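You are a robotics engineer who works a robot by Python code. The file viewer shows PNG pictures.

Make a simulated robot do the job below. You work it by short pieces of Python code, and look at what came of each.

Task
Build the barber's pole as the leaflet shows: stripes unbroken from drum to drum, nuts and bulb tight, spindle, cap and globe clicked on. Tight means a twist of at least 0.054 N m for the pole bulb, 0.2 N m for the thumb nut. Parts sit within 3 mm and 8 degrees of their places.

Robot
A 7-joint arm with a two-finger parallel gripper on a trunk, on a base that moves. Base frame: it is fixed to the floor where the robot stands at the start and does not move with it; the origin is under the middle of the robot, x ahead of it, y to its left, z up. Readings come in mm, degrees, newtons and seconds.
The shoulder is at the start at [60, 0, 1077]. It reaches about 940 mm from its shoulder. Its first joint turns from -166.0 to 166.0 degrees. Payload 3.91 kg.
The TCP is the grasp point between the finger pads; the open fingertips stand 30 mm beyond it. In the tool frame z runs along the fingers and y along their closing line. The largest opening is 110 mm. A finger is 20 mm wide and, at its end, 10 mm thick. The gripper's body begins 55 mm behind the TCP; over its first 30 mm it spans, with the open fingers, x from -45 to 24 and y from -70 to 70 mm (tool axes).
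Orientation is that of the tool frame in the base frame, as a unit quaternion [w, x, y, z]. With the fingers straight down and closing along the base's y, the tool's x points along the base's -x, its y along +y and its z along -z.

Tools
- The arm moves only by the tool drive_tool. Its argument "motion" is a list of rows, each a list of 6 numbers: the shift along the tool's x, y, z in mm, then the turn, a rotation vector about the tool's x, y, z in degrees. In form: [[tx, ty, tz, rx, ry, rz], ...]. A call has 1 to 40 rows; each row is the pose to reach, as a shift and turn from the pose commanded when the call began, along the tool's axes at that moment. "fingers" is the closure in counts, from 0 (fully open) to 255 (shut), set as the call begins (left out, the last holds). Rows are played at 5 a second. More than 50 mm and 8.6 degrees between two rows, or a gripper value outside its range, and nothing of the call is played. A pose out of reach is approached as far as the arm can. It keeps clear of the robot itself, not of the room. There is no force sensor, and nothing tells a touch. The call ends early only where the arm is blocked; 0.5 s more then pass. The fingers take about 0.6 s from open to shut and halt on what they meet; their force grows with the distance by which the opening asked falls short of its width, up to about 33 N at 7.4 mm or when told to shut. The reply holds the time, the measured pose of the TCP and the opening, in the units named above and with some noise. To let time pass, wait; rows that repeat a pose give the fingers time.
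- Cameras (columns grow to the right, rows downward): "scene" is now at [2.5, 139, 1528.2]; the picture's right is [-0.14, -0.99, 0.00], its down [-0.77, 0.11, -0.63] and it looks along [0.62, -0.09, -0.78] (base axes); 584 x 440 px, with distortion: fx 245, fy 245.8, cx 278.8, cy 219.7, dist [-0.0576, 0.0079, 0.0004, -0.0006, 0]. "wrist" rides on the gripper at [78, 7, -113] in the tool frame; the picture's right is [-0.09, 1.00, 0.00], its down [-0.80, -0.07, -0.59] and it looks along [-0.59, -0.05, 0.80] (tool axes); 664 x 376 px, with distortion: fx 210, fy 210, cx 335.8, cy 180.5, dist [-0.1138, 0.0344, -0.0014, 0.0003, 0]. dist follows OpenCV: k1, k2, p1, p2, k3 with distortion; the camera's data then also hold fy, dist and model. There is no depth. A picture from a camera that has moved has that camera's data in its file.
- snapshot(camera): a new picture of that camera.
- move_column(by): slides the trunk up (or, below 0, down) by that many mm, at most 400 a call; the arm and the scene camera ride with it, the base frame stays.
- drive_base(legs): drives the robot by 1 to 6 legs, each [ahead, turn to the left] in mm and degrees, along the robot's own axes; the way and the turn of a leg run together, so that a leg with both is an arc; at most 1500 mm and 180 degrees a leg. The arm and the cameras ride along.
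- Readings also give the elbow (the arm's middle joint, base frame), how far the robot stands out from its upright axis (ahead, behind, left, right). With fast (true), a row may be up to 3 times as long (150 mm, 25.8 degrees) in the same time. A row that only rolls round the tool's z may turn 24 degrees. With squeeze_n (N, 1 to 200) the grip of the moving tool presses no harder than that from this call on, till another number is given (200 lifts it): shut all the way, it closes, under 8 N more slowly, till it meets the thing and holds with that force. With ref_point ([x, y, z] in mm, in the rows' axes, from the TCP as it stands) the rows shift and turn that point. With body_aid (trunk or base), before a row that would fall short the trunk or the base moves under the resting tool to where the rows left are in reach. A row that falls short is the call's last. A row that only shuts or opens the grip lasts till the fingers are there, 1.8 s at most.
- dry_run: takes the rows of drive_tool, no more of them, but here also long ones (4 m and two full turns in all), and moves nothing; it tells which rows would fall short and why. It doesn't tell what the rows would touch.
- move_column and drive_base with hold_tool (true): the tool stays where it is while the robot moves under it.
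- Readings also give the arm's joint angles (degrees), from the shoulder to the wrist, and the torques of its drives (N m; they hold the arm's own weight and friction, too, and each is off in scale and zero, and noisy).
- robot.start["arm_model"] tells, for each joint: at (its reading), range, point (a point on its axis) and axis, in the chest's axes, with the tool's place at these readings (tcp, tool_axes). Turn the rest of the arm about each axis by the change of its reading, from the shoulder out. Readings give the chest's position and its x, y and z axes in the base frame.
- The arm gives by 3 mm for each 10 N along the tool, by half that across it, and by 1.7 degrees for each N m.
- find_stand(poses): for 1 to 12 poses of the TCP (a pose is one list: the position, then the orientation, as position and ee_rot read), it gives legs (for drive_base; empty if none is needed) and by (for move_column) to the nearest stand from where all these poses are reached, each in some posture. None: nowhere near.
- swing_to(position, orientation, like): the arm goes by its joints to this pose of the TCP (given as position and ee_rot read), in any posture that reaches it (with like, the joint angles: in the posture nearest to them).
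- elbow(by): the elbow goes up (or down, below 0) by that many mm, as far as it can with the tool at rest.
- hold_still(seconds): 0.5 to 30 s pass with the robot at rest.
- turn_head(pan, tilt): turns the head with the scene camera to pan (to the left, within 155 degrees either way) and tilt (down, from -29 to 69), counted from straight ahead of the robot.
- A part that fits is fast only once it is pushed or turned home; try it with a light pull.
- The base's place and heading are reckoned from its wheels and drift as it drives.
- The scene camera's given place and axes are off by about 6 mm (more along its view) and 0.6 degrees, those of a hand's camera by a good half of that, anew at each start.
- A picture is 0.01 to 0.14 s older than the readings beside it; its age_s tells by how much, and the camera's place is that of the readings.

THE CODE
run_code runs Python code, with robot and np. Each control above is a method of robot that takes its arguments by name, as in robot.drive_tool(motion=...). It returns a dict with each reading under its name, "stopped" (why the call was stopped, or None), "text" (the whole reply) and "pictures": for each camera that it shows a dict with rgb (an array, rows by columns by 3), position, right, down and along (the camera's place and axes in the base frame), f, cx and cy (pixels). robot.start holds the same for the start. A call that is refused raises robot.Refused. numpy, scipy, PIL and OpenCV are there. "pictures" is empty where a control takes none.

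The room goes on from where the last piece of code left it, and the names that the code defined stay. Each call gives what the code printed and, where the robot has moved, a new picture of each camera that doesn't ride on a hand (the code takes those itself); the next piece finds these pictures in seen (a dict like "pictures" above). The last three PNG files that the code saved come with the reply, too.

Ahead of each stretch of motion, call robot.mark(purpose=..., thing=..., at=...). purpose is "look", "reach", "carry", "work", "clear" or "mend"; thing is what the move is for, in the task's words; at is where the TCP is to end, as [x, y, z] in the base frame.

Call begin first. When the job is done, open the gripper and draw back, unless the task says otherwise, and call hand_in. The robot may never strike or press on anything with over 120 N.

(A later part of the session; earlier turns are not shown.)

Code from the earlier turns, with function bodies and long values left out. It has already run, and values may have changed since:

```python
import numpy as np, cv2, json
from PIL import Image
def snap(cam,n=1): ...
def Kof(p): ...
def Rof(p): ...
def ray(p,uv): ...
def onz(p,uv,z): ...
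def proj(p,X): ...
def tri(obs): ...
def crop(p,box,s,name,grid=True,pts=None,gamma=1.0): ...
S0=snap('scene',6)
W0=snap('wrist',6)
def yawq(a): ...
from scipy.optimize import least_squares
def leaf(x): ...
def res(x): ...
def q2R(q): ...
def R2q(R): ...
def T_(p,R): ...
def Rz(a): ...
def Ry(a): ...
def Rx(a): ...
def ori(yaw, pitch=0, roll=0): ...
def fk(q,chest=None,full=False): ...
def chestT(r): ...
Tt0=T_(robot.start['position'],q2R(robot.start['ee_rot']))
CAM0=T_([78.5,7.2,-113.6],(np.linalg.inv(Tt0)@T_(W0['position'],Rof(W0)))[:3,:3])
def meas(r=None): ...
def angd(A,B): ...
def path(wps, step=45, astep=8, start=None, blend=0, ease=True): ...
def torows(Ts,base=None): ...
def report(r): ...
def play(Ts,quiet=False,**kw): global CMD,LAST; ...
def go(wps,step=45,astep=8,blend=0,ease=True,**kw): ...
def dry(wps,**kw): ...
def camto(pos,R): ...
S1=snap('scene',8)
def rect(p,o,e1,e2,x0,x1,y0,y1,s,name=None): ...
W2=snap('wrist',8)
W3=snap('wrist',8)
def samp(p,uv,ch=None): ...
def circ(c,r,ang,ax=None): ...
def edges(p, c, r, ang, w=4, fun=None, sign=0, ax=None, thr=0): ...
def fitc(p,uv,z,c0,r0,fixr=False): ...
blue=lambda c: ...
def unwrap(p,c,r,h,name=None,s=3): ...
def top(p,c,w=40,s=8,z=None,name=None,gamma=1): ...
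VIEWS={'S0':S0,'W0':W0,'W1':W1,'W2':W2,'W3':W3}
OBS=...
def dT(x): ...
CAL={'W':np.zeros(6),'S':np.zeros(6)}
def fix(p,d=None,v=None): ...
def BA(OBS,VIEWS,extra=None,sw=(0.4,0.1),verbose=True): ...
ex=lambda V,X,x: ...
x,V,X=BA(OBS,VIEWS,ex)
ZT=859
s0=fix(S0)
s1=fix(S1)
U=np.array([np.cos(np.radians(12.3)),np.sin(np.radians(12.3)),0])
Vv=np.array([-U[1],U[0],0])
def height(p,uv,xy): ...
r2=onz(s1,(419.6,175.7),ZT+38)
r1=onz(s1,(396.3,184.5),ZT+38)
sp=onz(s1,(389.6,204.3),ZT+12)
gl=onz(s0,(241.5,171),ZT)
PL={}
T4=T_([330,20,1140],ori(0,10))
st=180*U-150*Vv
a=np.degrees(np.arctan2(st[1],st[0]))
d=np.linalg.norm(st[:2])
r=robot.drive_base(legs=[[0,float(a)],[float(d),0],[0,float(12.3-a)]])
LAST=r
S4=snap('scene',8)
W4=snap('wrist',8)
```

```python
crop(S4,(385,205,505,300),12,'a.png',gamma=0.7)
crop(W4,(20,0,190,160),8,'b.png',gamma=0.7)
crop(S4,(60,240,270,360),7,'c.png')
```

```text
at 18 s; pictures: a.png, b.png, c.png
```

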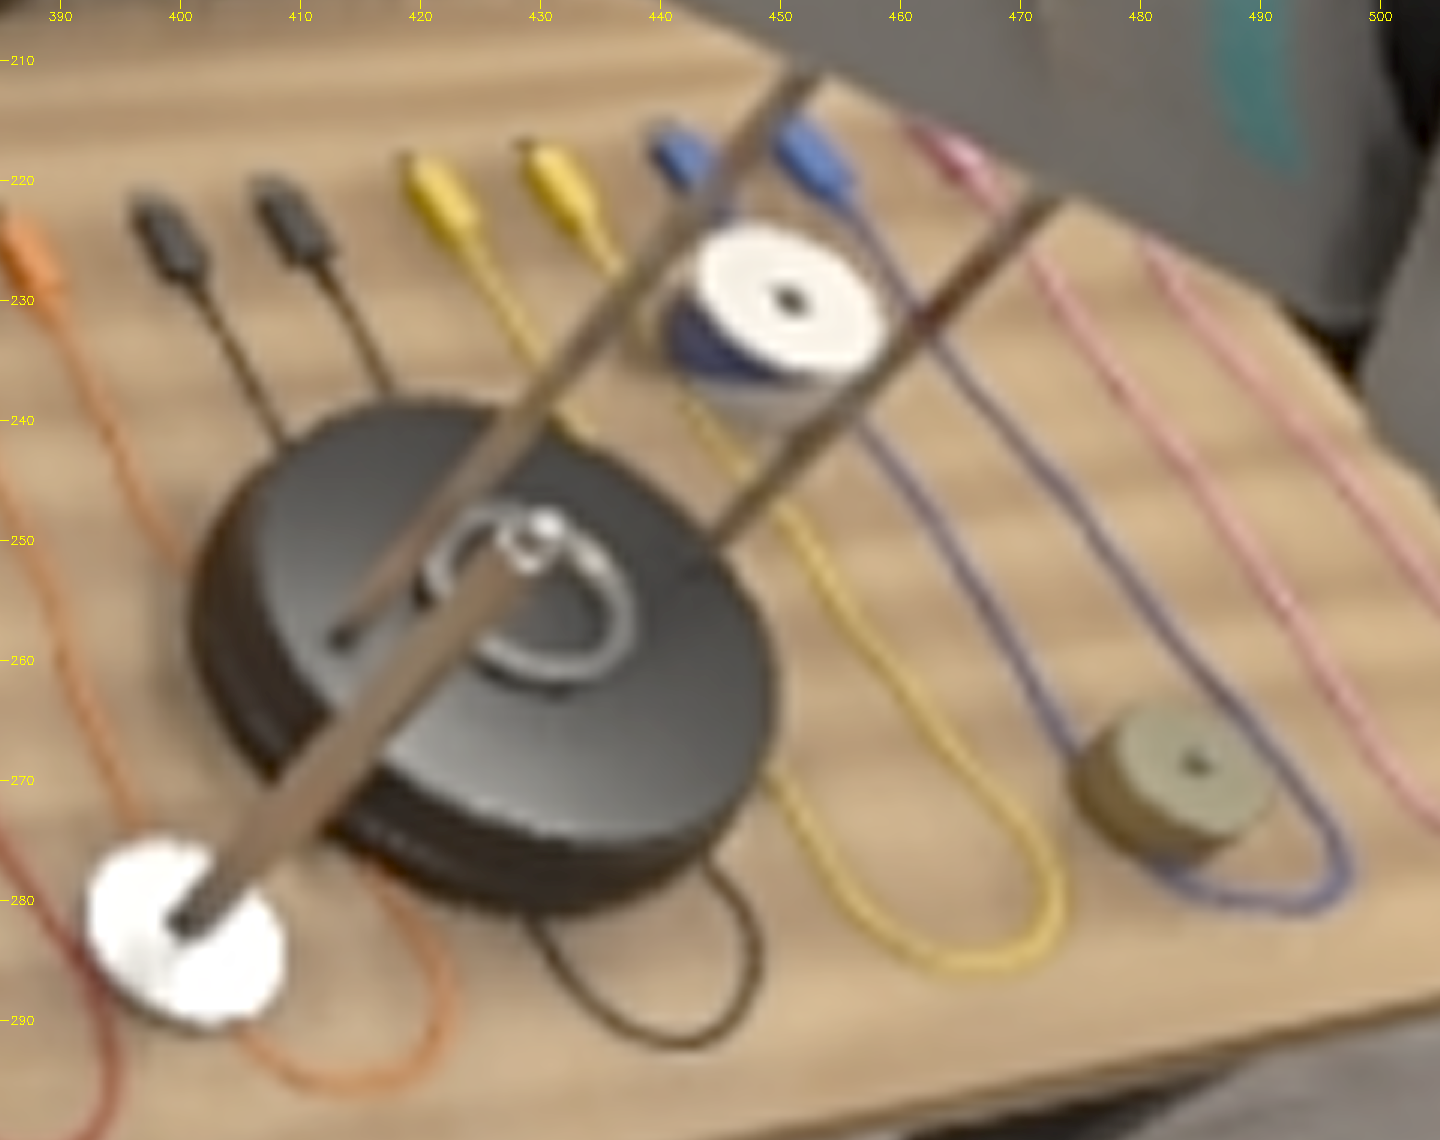

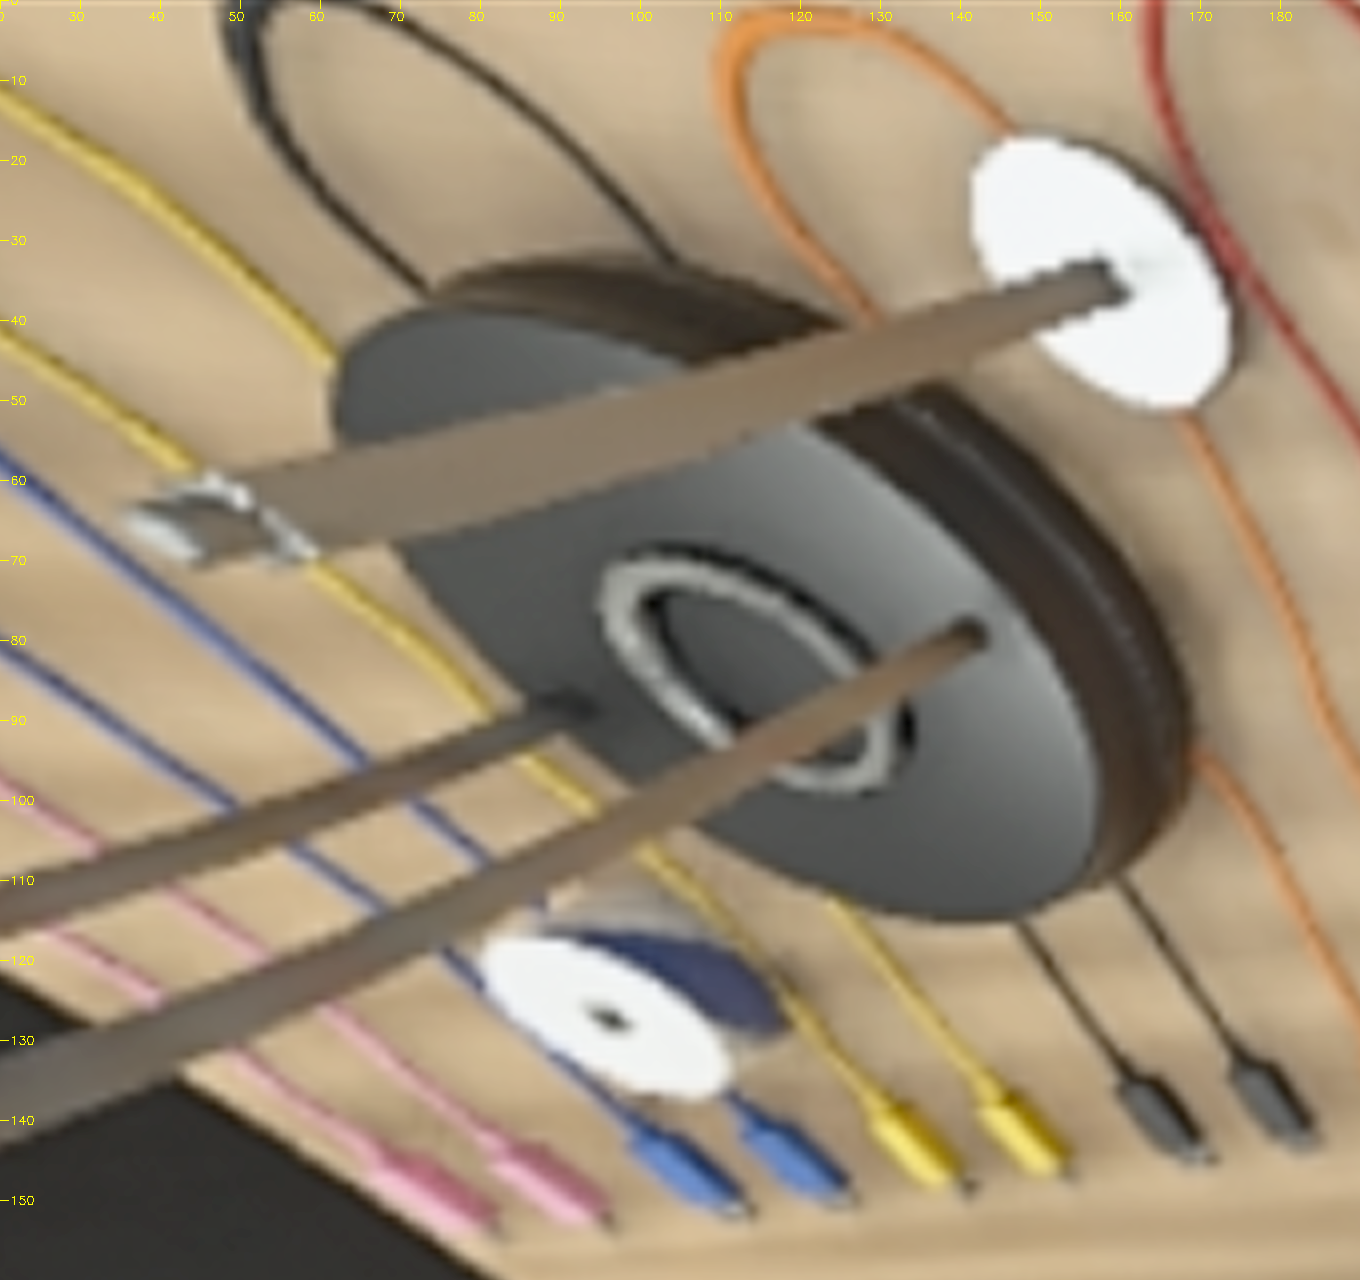

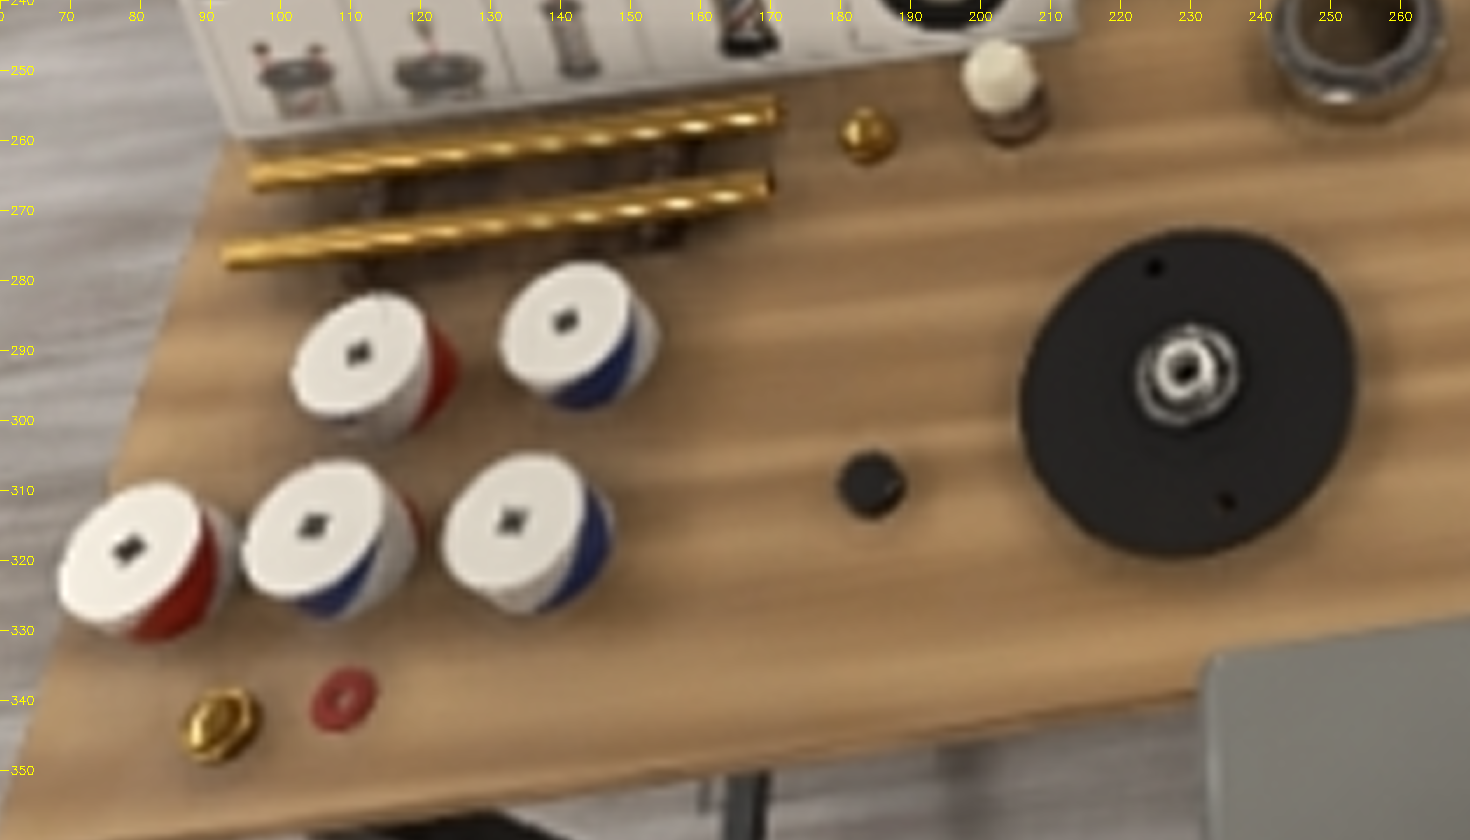

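```python
crop(W4,(370,0,664,170),5,'a.png',gamma=0.8)
crop(S4,(200,150,360,270),9,'b.png')
```

```text
at 18 s; pictures: a.png, b.png
```

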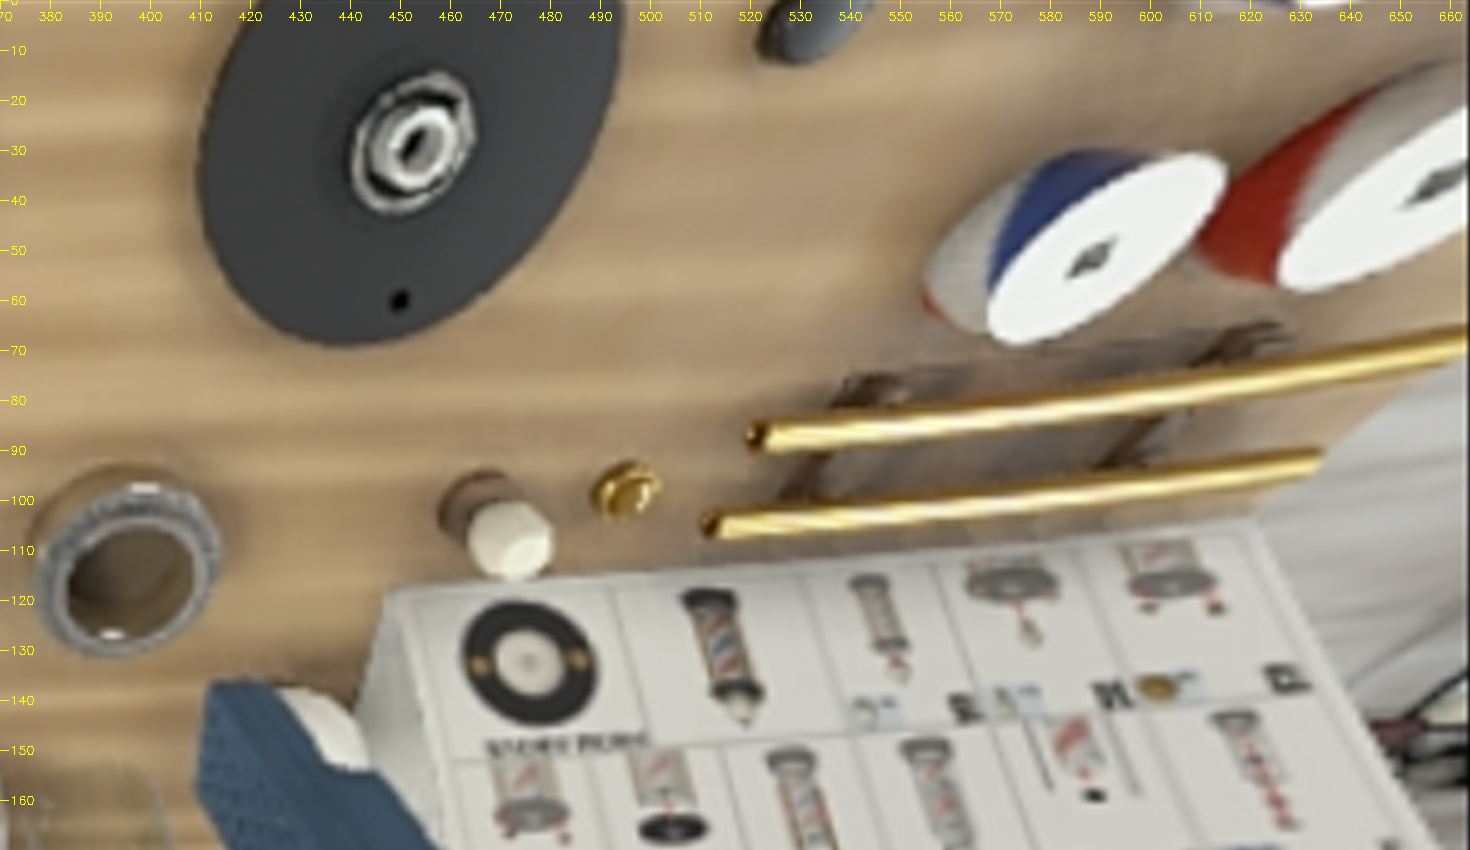

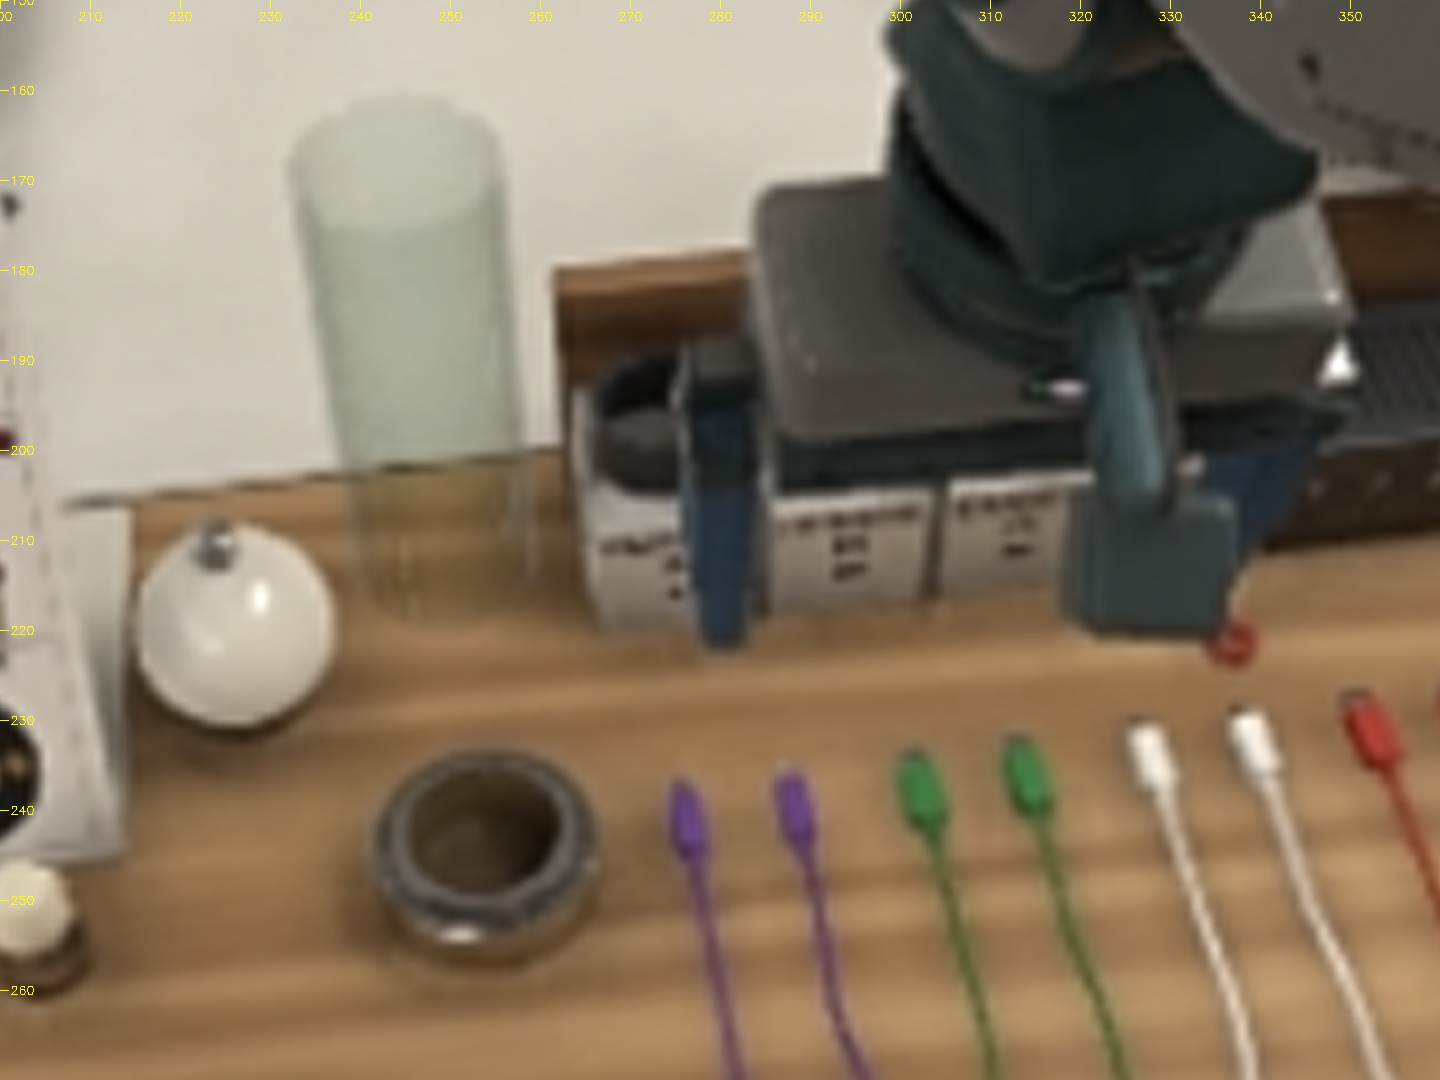

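```python
VIEWS.update({'S4':S4,'W4':W4})
def add(n,**kw): OBS.setdefault(n,{}).update(kw)
add('dA',S4=(78.4,318.4));add('dB',S4=(104.8,315));add('dC',S4=(133.1,314.4));add('dD',S4=(111.2,290.4));add('dE',S4=(140.8,285.7),W4=(588.3,51.7))
add('w1',S4=(109.1,339.8));add('ph1',S4=(235.4,311.4));add('ph2',S4=(224.9,278.1),W4=(449.9,60));add('sock',S4=(229.3,292.6),W4=(453.4,29.2))
add('cap',S4=(184,308.9));add('lBL',S4=(94,260),W4=(621.3,103.8));add('lBR',S4=(213.9,245.2),W4=(447.4,117.8));add('lab',W4=(475.7,132.4))
add('l13',W4=(601.5,137.4));add('l13a',W4=(613,121.7),S4=(97.3,247));add('l13b',W4=(599.7,121.4),S4=(105.1,247.2));add('l11',W4=(504.5,165.7));add('sl1',W4=(511.8,105),S4=(170.8,256))
add('sl2',W4=(521.2,87.3),S4=(170,266.3),S0=(176.8,223.8),W0=(588.5,186.4))
add('dF',S0=(421.1,160),S4=(450.8,230),W4=(96.1,127.3))
add('motor',S0=(454.5,184.6),S4=(484.7,268.7))
add('rod1f',S4=(413.4,258.2),W4=(141.3,79.3))
add('spT',S0=(411.6,160.7),S4=(430.3,248.9),W4=(40.7,66.6))
add('spF',S0=(389.5,204.3),S4=(400.5,282.4),W4=(158,34.6))
add('w2',S0=(323.4,167),W3=(35.6,230.2),S4=(336.9,221.4),W4=(268.3,145))
add('ring',S0=(408.5,179),S4=(429,254.6),W4=(113.8,84.6))
OLD={'S0','W0','W1','W2','W3'}
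def moved(p,D):
    T=D@T_(p['position'],Rof(p)); q=dict(p); q['position']=T[:3,3]; q['right'],q['down'],q['along']=T[:3,:3].T; return q
def BA(OBS,VIEWS,extra=None,sw=(0.5,0.1),verbose=True,show=None):
    names=list(OBS); vn=list(VIEWS); N0=15+6*len(vn)
    X0=np.array([tri([(fix(VIEWS[v]),uv) for v,uv in OBS[n].items()])[0] for n in names])
    def unpack(x):
        V={v:fix(VIEWS[v],x[:6] if v[0]=='W' else x[6:12],x[15+6*i:21+6*i]) for i,v in enumerate(vn)}
        D=T_([x[12],x[13],0],Rz(x[14]))
        for v in OLD: 
            if v in V: V[v]=moved(V[v],D)
        return V,dict(zip(names,x[N0:].reshape(-1,3)))
    def f(x):
        V,X=unpack(x); r=[x[:3]/2.5,x[3:6]/0.3,x[6:9]/5,x[9:12]/0.5,x[12:14]/20,x[14:15]/2]
        r.append((x[15:N0].reshape(-1,6)/np.array([sw[0]]*3+[sw[1]]*3)).ravel())
        for v in vn:
            ns=[n for n in names if v in OBS[n]]
            if ns: r.append(((proj(V[v],[X[n] for n in ns])-np.array([OBS[n][v] for n in ns]))/0.35).ravel())
        if extra: r.append(extra(V,X,x))
        return np.concatenate(r)
    s=least_squares(f,np.r_[CAL['W'],CAL['S'],np.zeros(N0-12),X0.ravel()],loss='soft_l1',f_scale=2)
    V,X=unpack(s.x); C=np.linalg.inv(s.jac.T@s.jac); sd=np.sqrt(np.diag(C))
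    if verbose:
        print('W',s.x[:6],sd[:6]);print('S',s.x[6:12],sd[6:12]);print('drift',s.x[12:15])
        for i,v in enumerate(vn): print(v,s.x[15+6*i:21+6*i])
        for i,n in enumerate(names):
            if show is None or n in show: print(n,X[n],sd[N0+3*i:][:3],{v:tuple((proj(V[v],X[n])-uv).round(1).tolist()) for v,uv in OBS[n].items()})
    return s.x,V,X
ex=lambda V,X,x:np.array([(X['d'+k][2]-X['dC'][2])/0.2 for k in 'ABDEF']+[(X['ph1'][2]-X['ph2'][2])/.2])
x,V,X=BA(OBS,VIEWS,ex)
CAL['W']=x[:6].copy(); CAL['S']=x[6:12].copy()
def toolcam(p=None):
    T=CAM0@dT(CAL['W']); q=dict(W0 if p is None else p); q['position']=T[:3,3]; q['right'],q['down'],q['along']=T[:3,:3].T; return q
tc=toolcam(W2)
pts=[[sx*10,sy*y,z] for sx in(-1,1) for sy in(-1,1) for y in (55,65) for z in (30,)]+[[sx*10,sy*55,z] for sx in(-1,1) for sy in(-1,1) for z in (20,10,0,-10,-20)]
a=crop(W2,(205,135,285,215),9,None,pts=proj(tc,pts),gamma=0.6); b=crop(W2,(400,125,480,205),9,None,pts=proj(tc,pts),gamma=0.6)
Image.fromarray(np.hstack([a,b])).save('a.png')
```

```text
W [ 1.1   0.23 -2.58  0.01  0.21 -0.03] [2.32 1.49 1.62 0.16 0.1  0.09]
S [ 4.35  6.4   8.64  0.19  0.18 -0.08] [2.69 2.47 1.79 0.18 0.14 0.11]
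drift [ 0.47 -5.64  0.31]
S0 [-0.05 -0.02 -0.26  0.   -0.   -0.03]
W0 [ 0.05  0.11  0.12 -0.    0.01  0.01]
W1 [-0.13 -0.06  0.01  0.01  0.02 -0.03]
W2 [-0.22  0.18  0.32 -0.02 -0.02  0.03]
W3 [ 0.23 -0.27 -0.31  0.04  0.   -0.01]
S4 [0.09 0.07 0.34 0.   0.01 0.03]
W4 [ 0.11  0.03 -0.23 -0.04  0.02 -0.  ]
dA [357.52 608.02 889.65] [2.61 2.7  1.75] {'S0': (-0.1, -0.1), 'W3': (-0.0, 0.0), 'S4': (0.0, 0.1)}
dB [374.25 533.58 889.65] [2.55 2.62 1.75] {'S0': (-0.0, -0.0), 'W3': (0.0, 0.0), 'S4': (0.0, 0.1)}
dC [383.9  449.78 889.65] [2.49 2.58 1.74] {'S0': (0.0, -0.0), 'W3': (0.1, -0.1), 'S4': (0.2, -0.1)}
dD [448.51 550.38 889.65] [2.68 2.67 1.75] {'S0': (-0.1, 0.0), 'W3': (-0.0, 0.1), 'S4': (0.1, 0.1)}
dE [471.17 462.64 889.64] [2.57 2.61 1.74] {'S0': (0.0, -0.1), 'W3': (0.1, 0.2), 'S4': (0.2, 0.1), 'W4': (-0.0, -0.2)}
w1 [315.85 508.14 860.46] [2.6  2.61 2.29] {'S0': (0.0, -0.1), 'W3': (0.0, -0.0), 'S4': (0.0, -0.0)}
ph1 [420.35 160.02 871.33] [2.48 2.54 1.74] {'S0': (-0.1, -0.0), 'W0': (-0.1, 0.0), 'W3': (-0.1, 0.3), 'S4': (-0.3, 0.4)}
ph2 [524.87 210.57 871.37] [2.54 2.56 1.74] {'S0': (-0.2, 0.0), 'W0': (-0.1, -0.3), 'W3': (0.1, 0.0), 'S4': (0.1, -0.0), 'W4': (-0.1, -0.0)}
sock [472.52 184.67 885.05] [2.46 2.52 1.75] {'S0': (0.2, -0.1), 'W0': (0.0, 0.2), 'W3': (0.0, -0.3), 'S4': (0.0, -0.1), 'W4': (0.1, 0.1)}
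cap [418.26 315.06 870.91] [2.52 2.55 1.76] {'S0': (-0.1, -0.3), 'W0': (-0.1, 0.5), 'W3': (-0.0, -0.6), 'S4': (-0.3, -0.3)}
lTL [ 705.79  720.89 1123.98] [2.96 3.4  1.81] {'S0': (-0.2, 0.3), 'W1': (-0.1, 0.1)}
lBL [560.79 688.28 865.66] [2.84 3.22 2.53] {'S0': (-0.2, -0.6), 'W2': (-0.1, -0.1), 'S4': (-0.7, -0.3), 'W4': (-0.2, -0.3)}
lBR [654.65 277.41 860.82] [2.61 2.65 1.92] {'S0': (0.9, 0.1), 'W2': (0.1, -0.2), 'W0': (0.1, 0.3), 'S4': (0.4, -0.3), 'W4': (0.3, 0.1)}
l1 [ 664.04  670.43 1032.76] [3.38 3.58 2.03] {'S0': (-0.6, 0.1), 'W1': (0.1, -0.2), 'W2': (-0.3, 0.3)}
l11 [694.18 400.41 979.62] [2.51 2.62 1.83] {'S0': (0.0, 0.2), 'W1': (-0.0, 0.1), 'W0': (-0.2, -0.2), 'W4': (0.4, 0.1)}
l12 [ 732.76  315.64 1012.32] [2.44 2.66 1.81] {'S0': (0.2, 0.2), 'W1': (0.0, -0.0), 'W2': (-0.0, 0.2), 'W0': (0.0, -0.2)}
l2 [ 688.5   603.46 1061.21] [5.72 4.75 3.08] {'S0': (-0.2, 0.2), 'W1': (-0.1, 0.0)}
l8 [ 663.36  572.63 1021.32] [20.43 13.54 16.31] {'S0': (-0.2, 0.2), 'W1': (-0.1, 0.0)}
lab [661.57 341.19 901.64] [2.56 2.64 1.86] {'S0': (0.2, 0.1), 'W2': (0.0, 0.0), 'W0': (-0.1, 0.1), 'W4': (0.2, 0.0)}
l13 [616.74 635.55 935.86] [2.76 3.03 2.1 ] {'S0': (0.3, 0.1), 'W2': (0.1, -0.1), 'W4': (0.0, 0.4)}
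l13a [590.51 666.86 902.94] [2.79 3.12 2.27] {'S0': (-0.0, 0.0), 'W2': (-0.0, -0.0), 'W4': (0.0, 0.1), 'S4': (-0.0, 0.0)}
l13b [593.64 640.64 899.87] [2.77 3.   2.23] {'S0': (0.0, 0.1), 'W2': (0.0, -0.0), 'W4': (0.0, 0.2), 'S4': (0.1, -0.0)}
sl1 [589.93 407.68 877.34] [2.58 2.61 1.87] {'S0': (0.2, -0.3), 'W2': (0.1, 0.1), 'W0': (0.3, -0.4), 'W4': (0.1, -0.3), 'S4': (0.9, -0.1)}
sl2 [550.2  400.74 874.73] [2.67 2.86 2.14] {'W4': (-0.5, -0.1), 'S4': (0.1, 0.5), 'S0': (-0.4, -0.3), 'W0': (0.2, 0.1)}
dF [ 754.76 -588.12  889.65] [3.41 3.77 1.75] {'S0': (0.1, 0.1), 'S4': (-0.2, -0.0), 'W4': (-0.1, 0.1)}
motor [ 600.67 -652.56  883.43] [5.62 7.94 7.16] {'S0': (0.0, 0.0), 'S4': (-0.0, -0.0)}
rod1f [ 621.54 -407.18  894.42] [3.48 4.6  4.72] {'S4': (-0.1, 0.2), 'W4': (-0.1, 0.1)}
spT [ 547.39 -358.14 1064.52] [2.4  3.25 2.42] {'S0': (0.4, -0.4), 'S4': (0.0, -0.0), 'W4': (0.1, -0.1)}
spF [ 545.79 -355.24  866.51] [2.92 3.47 3.56] {'S0': (-0.3, 0.4), 'S4': (-0.3, -0.0), 'W4': (-0.4, 0.2)}
w2 [ 792.71 -171.32  858.78] [3.09 2.93 2.58] {'S0': (0.2, 0.3), 'W3': (0.1, 0.2), 'S4': (-0.1, 0.1), 'W4': (-0.1, 0.0)}
ring [ 634.12 -461.23  902.75] [3.23 4.08 3.4 ] {'S0': (-0.0, -0.1), 'S4': (0.2, -0.0), 'W4': (0.1, -0.1)}
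at 18 s; pictures: a.png
```

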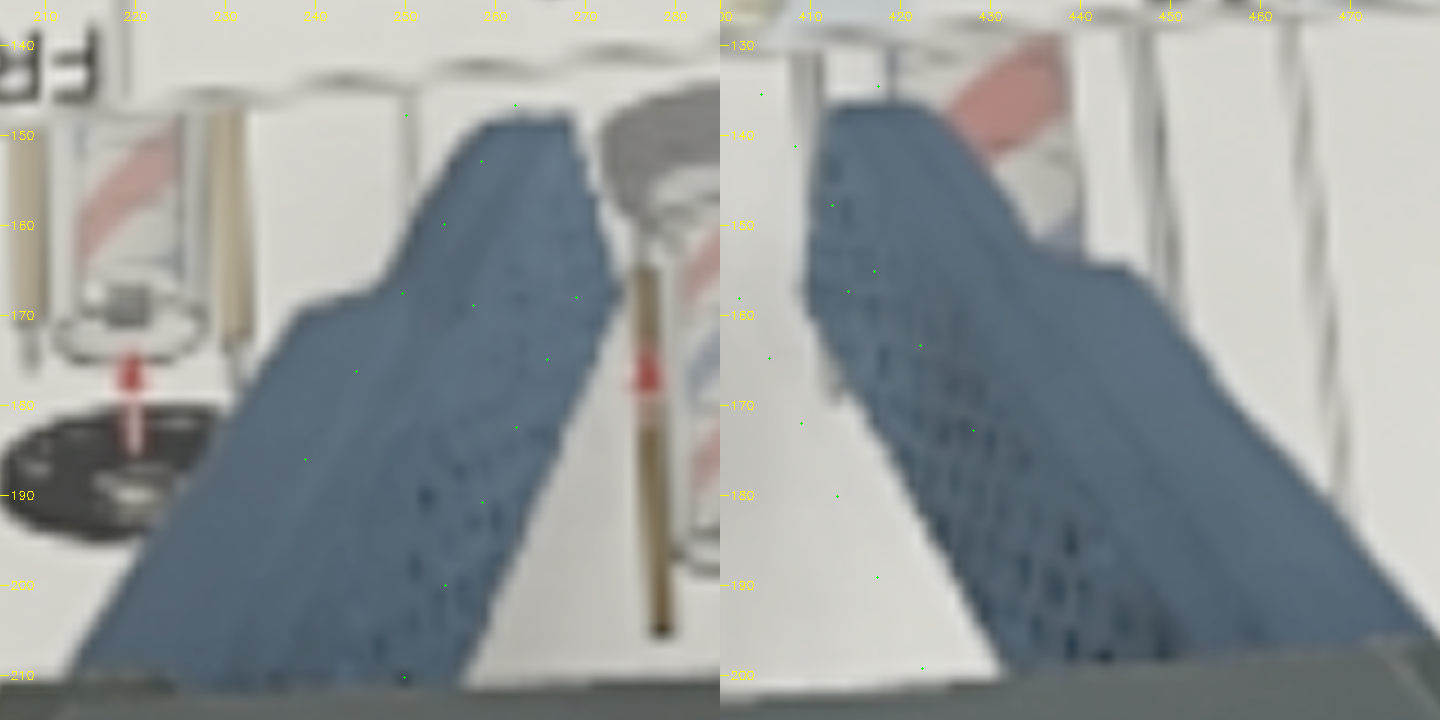

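```python
FP=np.array([[10,-55,30],[-10,-55,30],[10,55,30],[-10,55,30.]]); FU=np.array([(268.4,147.3),(274.1,167.2),(411.7,136.2),(409.0,158.6)])
def tcam(d):
    T=CAM0@dT(d); q=dict(W0); q['position']=T[:3,3]; q['right'],q['down'],q['along']=T[:3,:3].T; return q
def linedist(q,A,B,uv):
    d=ray(q,uv); n=np.cross(np.array(A)-q['position'],np.array(B)-q['position']); n/=np.linalg.norm(n); return 210*d@n
def exf(x):
    q=tcam(x[:6]); r=list(((proj(q,FP)-FU)/0.7).ravel())
    r+= [linedist(q,[-10,-55,0],[-10,-55,30],(256.6,211))/0.5,linedist(q,[-10,55,0],[-10,55,30],(431.3,199.5))/0.5]
    return np.array(r)
ex2=lambda V,X,x:np.r_[ex(V,X,x),exf(x)]
x,V,X=BA(OBS,VIEWS,ex2,show=['dA','dC','dF','motor','ring','spT','spF','w1','w2','rod1f','sock','ph1','ph2']); print(exf(x))
CAL['W']=x[:6].copy(); CAL['S']=x[6:12].copy(); tc=toolcam(W2); print(tc['position'])
a=crop(W2,(205,135,285,215),9,None,pts=proj(tc,pts),gamma=0.6); b=crop(W2,(400,125,480,205),9,None,pts=proj(tc,pts),gamma=0.6)
Image.fromarray(np.hstack([a,b])).save('a.png')
print(proj(tc,[[24,0,-55],[24,70,-55],[24,-70,-55]]))
# finger outline in the tool's y,z at x=+10 and x=0
for uv in [(258,148.5),(247.5,167),(238,169.5),(212,210),(423.5,136.5),(434.5,152),(445.5,154.5),(479,196)]:
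    d=ray(tc,uv); print(uv,[ (tc['position']+d*(xx-tc['position'][0])/d[0]).round(1) for xx in (10,5)])
```

```text
W [-3.83 -0.12 -1.33 -0.01  0.16  0.01] [0.33 0.5  0.62 0.14 0.09 0.08]
S [ 8.92  6.27 10.04  0.21  0.21 -0.02] [1.84 2.17 1.22 0.17 0.13 0.11]
drift [ 1.16 -5.17  0.32]
S0 [-0.03 -0.02 -0.21  0.01 -0.   -0.03]
W0 [ 0.05  0.18  0.11 -0.02  0.01  0.03]
W1 [-0.18 -0.17 -0.14  0.04  0.   -0.04]
W2 [-0.23  0.2   0.41 -0.01 -0.02  0.03]
W3 [ 0.33 -0.25 -0.3   0.04  0.02 -0.  ]
S4 [0.1  0.08 0.29 0.   0.01 0.03]
W4 [ 0.12  0.1  -0.26 -0.05  0.03  0.01]
dA [359.69 603.83 888.38] [1.63 1.56 1.06] {'S0': (-0.0, -0.1), 'W3': (0.0, 0.0), 'S4': (0.0, 0.1)}
dC [385.91 445.46 888.38] [1.44 1.31 1.04] {'S0': (0.0, -0.0), 'W3': (0.1, -0.1), 'S4': (0.2, -0.1)}
w1 [317.88 503.92 859.21] [1.55 1.42 1.85] {'S0': (0.0, -0.1), 'W3': (0.0, -0.0), 'S4': (0.0, 0.0)}
ph1 [422.09 155.49 869.99] [1.26 1.19 0.99] {'S0': (-0.1, -0.0), 'W0': (-0.1, 0.0), 'W3': (-0.1, 0.3), 'S4': (-0.3, 0.4)}
ph2 [526.75 205.94 870.04] [1.32 1.12 0.99] {'S0': (-0.2, 0.0), 'W0': (-0.1, -0.3), 'W3': (0.1, 0.0), 'S4': (0.1, -0.0), 'W4': (-0.1, -0.0)}
sock [474.32 180.08 883.73] [1.24 1.1  1.01] {'S0': (0.2, -0.1), 'W0': (0.0, 0.2), 'W3': (0.0, -0.3), 'S4': (0.0, -0.1), 'W4': (0.1, 0.1)}
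dF [ 755.78 -593.47  888.38] [2.52 2.71 1.05] {'S0': (0.1, 0.1), 'S4': (-0.2, -0.0), 'W4': (-0.1, 0.1)}
motor [ 601.43 -657.58  882.26] [5.18 7.54 6.98] {'S0': (0.0, 0.0), 'S4': (-0.0, -0.0)}
rod1f [ 622.66 -412.21  893.2 ] [2.67 3.92 4.47] {'S4': (-0.1, 0.2), 'W4': (-0.1, 0.1)}
spT [ 548.48 -363.12 1063.32] [1.36 2.28 1.86] {'S0': (0.3, -0.4), 'S4': (0.0, -0.0), 'W4': (0.1, -0.1)}
spF [ 547.   -360.22  865.19] [1.86 2.54 3.24] {'S0': (-0.3, 0.4), 'S4': (-0.3, -0.0), 'W4': (-0.4, 0.2)}
w2 [ 794.39 -176.54  857.45] [2.14 1.46 2.03] {'S0': (0.2, 0.3), 'W3': (0.0, 0.2), 'S4': (-0.1, 0.1), 'W4': (-0.1, 0.0)}
ring [ 635.21 -466.34  901.51] [2.33 3.28 3.06] {'S0': (-0.0, -0.1), 'S4': (0.2, -0.0), 'W4': (0.1, -0.1)}
[-0.48 -0.69  0.6   1.61 -0.04 -1.02 -0.36 -0.33 -0.36  0.49]
[  79.72    3.46 -114.6 ]
[[338.99 204.79]
 [514.24 191.5 ]
 [176.44 213.64]]
(258, 148.5) [array([ 10. , -62.8,  28.7]), array([  5. , -67.5,  39. ])]
(247.5, 167) [array([ 10. , -62. ,   2.2]), array([  5. , -66.7,  10.6])]
(238, 169.5) [array([ 10., -68.,  -0.]), array([  5. , -73.1,   8.2])]
(212, 210) [array([ 10. , -67.8, -38.5]), array([  5. , -72.9, -33.1])]
(423.5, 136.5) [array([10., 63., 27.]), array([ 5. , 67.3, 37.1])]
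(434.5, 152) [array([10. , 62.2,  3.4]), array([ 5. , 66.4, 11.9])]
(445.5, 154.5) [array([10. , 67.9, -0.6]), array([ 5. , 72.5,  7.6])]
(479, 196) [array([ 10. ,  67.6, -41.2]), array([  5. ,  72.2, -35.9])]
at 18 s; pictures: a.png
```

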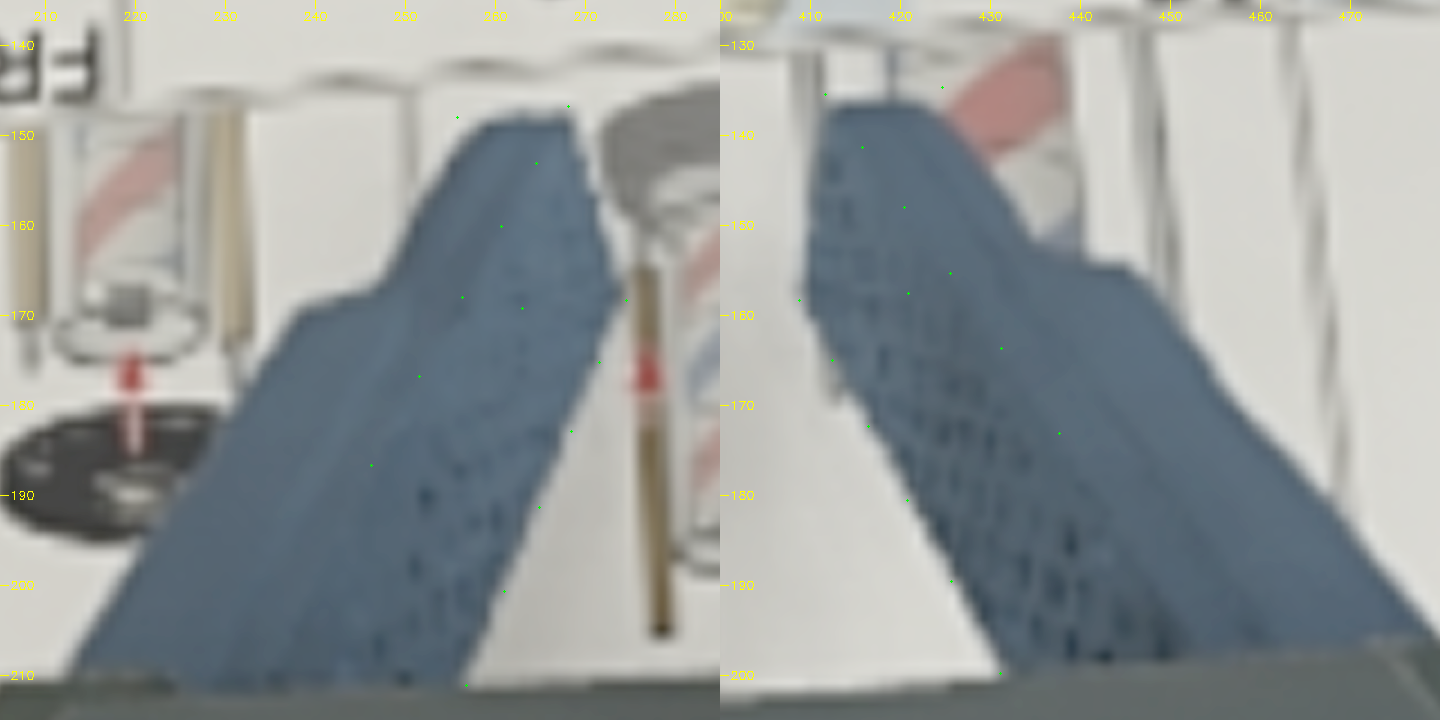

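```python
ZT=856.4
def box(x0,x1,y0,y1,z0,z1,n=None,d=6):
    g=[np.linspace(a,b,max(2,int(np.ceil((b-a)/d))+1)) for a,b in((x0,x1),(y0,y1),(z0,z1))]
    P=np.stack(np.meshgrid(*g,indexing='ij'),-1).reshape(-1,3)
    m=(P[:,0]==x0)|(P[:,0]==x1)|(P[:,1]==y0)|(P[:,1]==y1)|(P[:,2]==z0)|(P[:,2]==z1)
    return P[m]
def boxe(x0,x1,y0,y1,z0,z1):
    P=box(x0,x1,y0,y1,z0,z1,d=1.5); m=((P[:,0]==x0)|(P[:,0]==x1)).astype(int)+((P[:,1]==y0)|(P[:,1]==y1))+((P[:,2]==z0)|(P[:,2]==z1)); return P[m>=2]
Cw=CAM0@dT(CAL['W'])
def tf(T,P): return np.array(P)@T[:3,:3].T+T[:3,3]
Pm=np.vstack([boxe(-45,24,-70,70,-85,-55),tf(Cw,boxe(-17,17,-17,17,-26,0)),boxe(-10,10,55,65,0,30),boxe(-10,10,-65,-55,0,30)]+[circ([0,0,z],45,np.arange(0,360,3)) for z in(-125,-160)])
T4m=meas(LAST)
a=crop(S4,(265,110,365,230),7,None,pts=proj(fix(S4),tf(T4m,Pm)),gamma=0.6)
b=crop(S0,(385,115,515,235),7,None,pts=proj(fix(S0),tf(Tt0,Pm)),gamma=0.6)
Image.fromarray(np.hstack([a,b])).save('a.png')
```

```text
at 18 s; pictures: a.png
```

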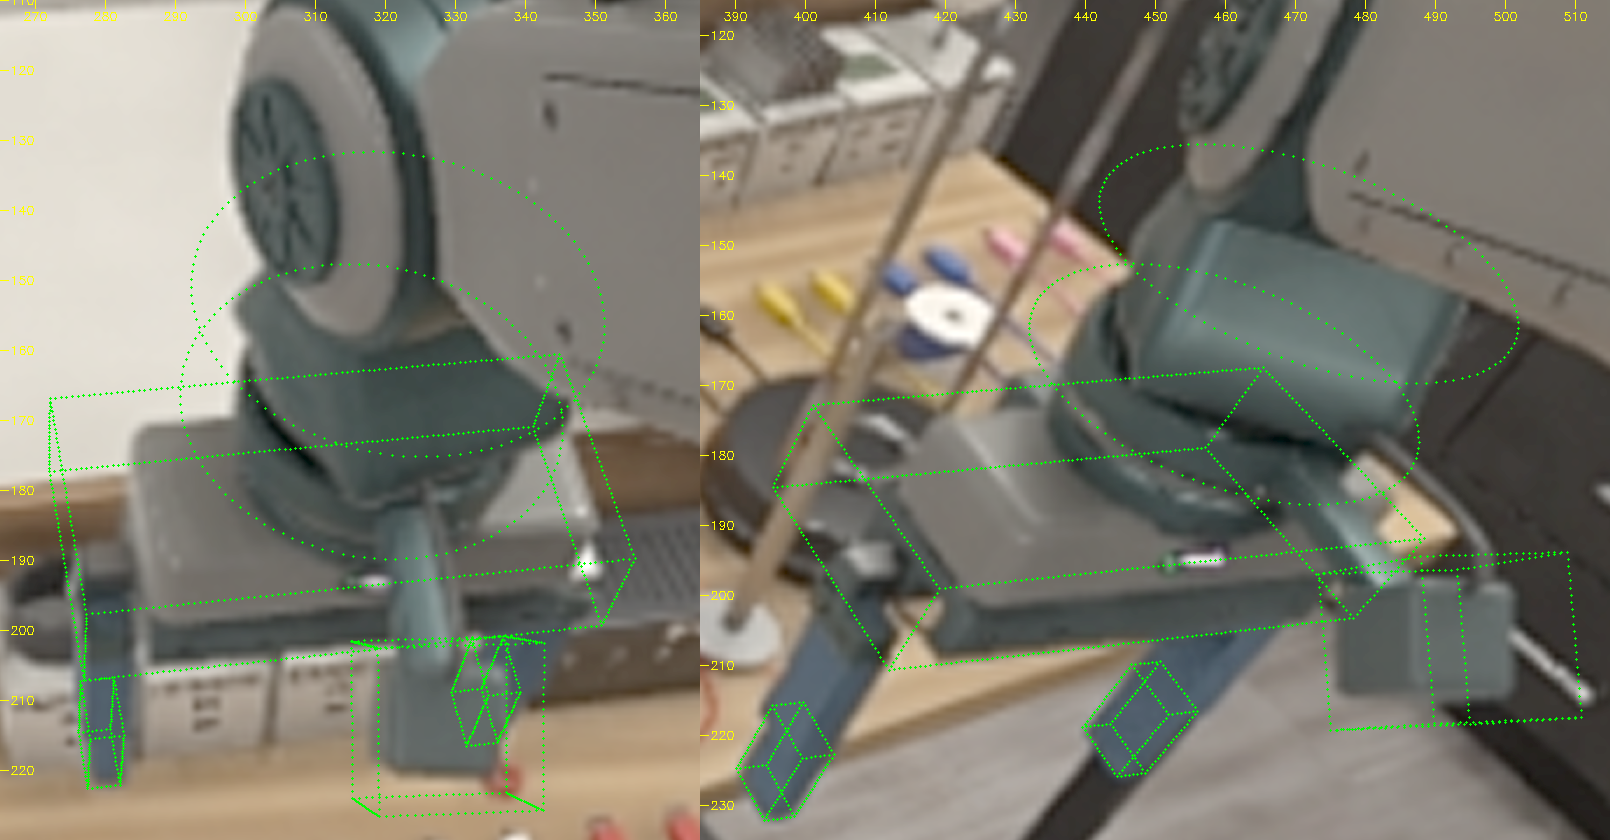

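```python
def hand_pts(w):
    h=w/2
    return {'finger':np.vstack([box(-10,10,h,h+10,0,30,d=3),box(-10,10,-h-10,-h,0,30,d=3),box(-10,10,h,h+15,-55,0,d=3),box(-10,10,-h-15,-h,-55,0,d=3)]),
     'body':np.vstack([box(-45,24,-max(60,h+15),max(60,h+15),-100,-55,d=4)]),
     'cam':np.vstack([tf(Cw,box(-13,13,-13,13,-25,1,d=5)),box(30,75,-5,12,-130,-105)]),
     'wrist':np.vstack([circ([0,0,z],r,np.arange(0,360,10)) for z,r in[(-105,42),(-120,42),(-140,45),(-160,48),(-180,55),(-205,60),(-230,55),(-255,35)]])}
# obstacles: name -> (x,y,r,z0,z1)
OB={'rod1':(619,-413,3.5,894,1168),'rod2':(653,-524,3.5,894,1168),'base':(636,-468,85,ZT,895),'spindle':(547.5,-361,7,ZT,1064),'spfoot':(547.5,-361,27,ZT,866),
    'motor':(601,-657,21,ZT,883),'dF':(756,-593,28,ZT,888.4)}
for k in 'ABCDE': OB['d'+k]=(X['d'+k][0],X['d'+k][1],28,ZT,888.4)
D01=T_([x[12],x[13],0],Rz(x[14])); s0=V['S0']; s4=V['S4']
for n,uv,z,rr,zt in [('glass',(244,167.5),1083,39,1084),('globe',(226,219.5),ZT+41,42,ZT+100),('collar',(253.8,244),ZT+30,44,ZT+31),('bulb',(204,255),ZT+8,18,ZT+62),('nut2',(183.7,259),ZT+8,15,ZT+18),('nut1',(91.3,343.4),ZT+8,15,ZT+18),('cap',(184,308.9),870,13,870),('plate',(229.3,292.6),884,76,871)]:
    P=onz(s4,uv,z); OB[n]=(P[0],P[1],rr,ZT,zt); print(n,P)
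def cyld(P,o):
    dr=np.hypot(P[:,0]-o[0],P[:,1]-o[1])-o[2]; dz=np.maximum(o[3]-P[:,2],P[:,2]-o[4])
    return np.where((dr>0)&(dz>0),np.hypot(dr,dz),np.maximum(dr,dz))
LO=X['lBR']; le1=X['lBR']-X['lBL']; le1[2]=0; le1/=np.linalg.norm(le1); le2=X['lTL']-X['lBL']; le2-=le1*(le2@le1); le2/=np.linalg.norm(le2); lnn=np.cross(le2,le1)
U=np.array([-le1[1],le1[0],0]); Vv=-le1
def boxd(Q,lo,hi):
    d=np.maximum(np.array(lo)-Q,Q-np.array(hi)); return np.linalg.norm(np.maximum(d,0),axis=1)+np.minimum(d.max(1),0)
def other(P):
    Q=np.c_[(P-LO)@le1,(P-LO)@le2,(P-LO)@lnn]; uv=np.c_[P@U,P@Vv,P[:,2]]
    return {'leaflet':boxd(Q,[-430,-5,0],[2,305,60]),'table':boxd(uv,[375,-940,800],[900,560,ZT]),'station':boxd(uv,[765,-930,ZT],[900,-65,965]),'sign':boxd(uv,[865,-750,ZT],[900,-250,1300])}
def clear(Ts,w,skip=(),held=None,lim=25):
    if isinstance(Ts,np.ndarray): Ts=[Ts]
    H=hand_pts(w); out={}
    if held is not None: H['held']=held
    for i,T in enumerate(Ts):
        for hn,Ph in H.items():
            P=tf(T,Ph); ds={n:cyld(P,o) for n,o in OB.items() if n not in skip}; ds.update(other(P))
            for n,d in ds.items():
                m=d.min()
                if n not in skip and m<lim and m<out.get((hn,n),(1e9,))[0]: out[(hn,n)]=(round(float(m),1),i)
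    print('clear',len(Ts),out); return out
def fine(wps,**kw): return path(wps if isinstance(wps,list) else [wps],step=kw.pop('step',45),**kw)
def cnt(w): return int(round(255*(1-w/110)))
def settle(t=0.5,q=False):
    global LAST
    LAST=robot.hold_still(seconds=t)
    if not q: report(LAST)
    return LAST
CMD=meas(LAST)
T5=T_([565,-494,1025],ori(17,35))
wps=[T_([520,-400,1190],ori(15,25)),T5]
Ts=path(wps,blend=70); clear(Ts,110,lim=50); dry(wps,blend=70)
```

```text
glass [ 818.09  165.66 1083.  ]
globe [745.16 241.34 897.4 ]
collar [652.02 127.18 886.4 ]
bulb [609.95 297.47 864.4 ]
nut2 [589.48 363.67 864.4 ]
nut1 [302.87 547.69 864.4 ]
cap [419.36 309.36 870.  ]
plate [473.84 180.04 884.  ]
clear 14 {('finger', 'spindle'): (23.8, 10), ('finger', 'rod1'): (46.4, 13), ('finger', 'rod2'): (46.5, 13)}
every row is in reach
at 18 s; pictures: scene
```

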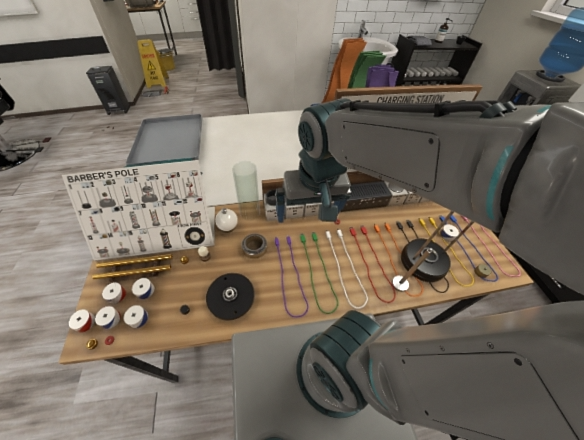

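```python
wps=[T_([520,-450,1195],ori(15,27)),T5]
Ts=path(wps,blend=70); clear(Ts,110,lim=50)
robot.mark(purpose='reach',thing='motor',at=[590,-661,900])
r=play(Ts+[Ts[-1]])
VIEWS['W5']=W5=snap('wrist',8); S5=snap('scene',6)
crop(W5,(0,0,664,376),2.2,'a.png'); crop(W5,(230,10,450,190),6,'b.png',gamma=0.7)
```

```text
clear 15 {('finger', 'spindle'): (44.1, 12), ('finger', 'rod1'): (46.4, 14), ('finger', 'rod2'): (46.5, 14)}
t 21.1 pos [ 565.8 -492.8 1024.4] err [ 0.8  1.2 -0.6] aerr [0.14 0.2  0.05] grip 110.0 stopped None
  q [-51.0, -62.1, -106.4, 113.1, -40.5, 38.0, -48.1] tau [0.12, 18.23, 9.85, -3.55, 0.22, -0.59, 0.16] chest [210.2, -112.2, 1157.1] elbow [144.6, -419.9, 1324.5]
at 21 s; pictures: scene, a.png, b.png
```

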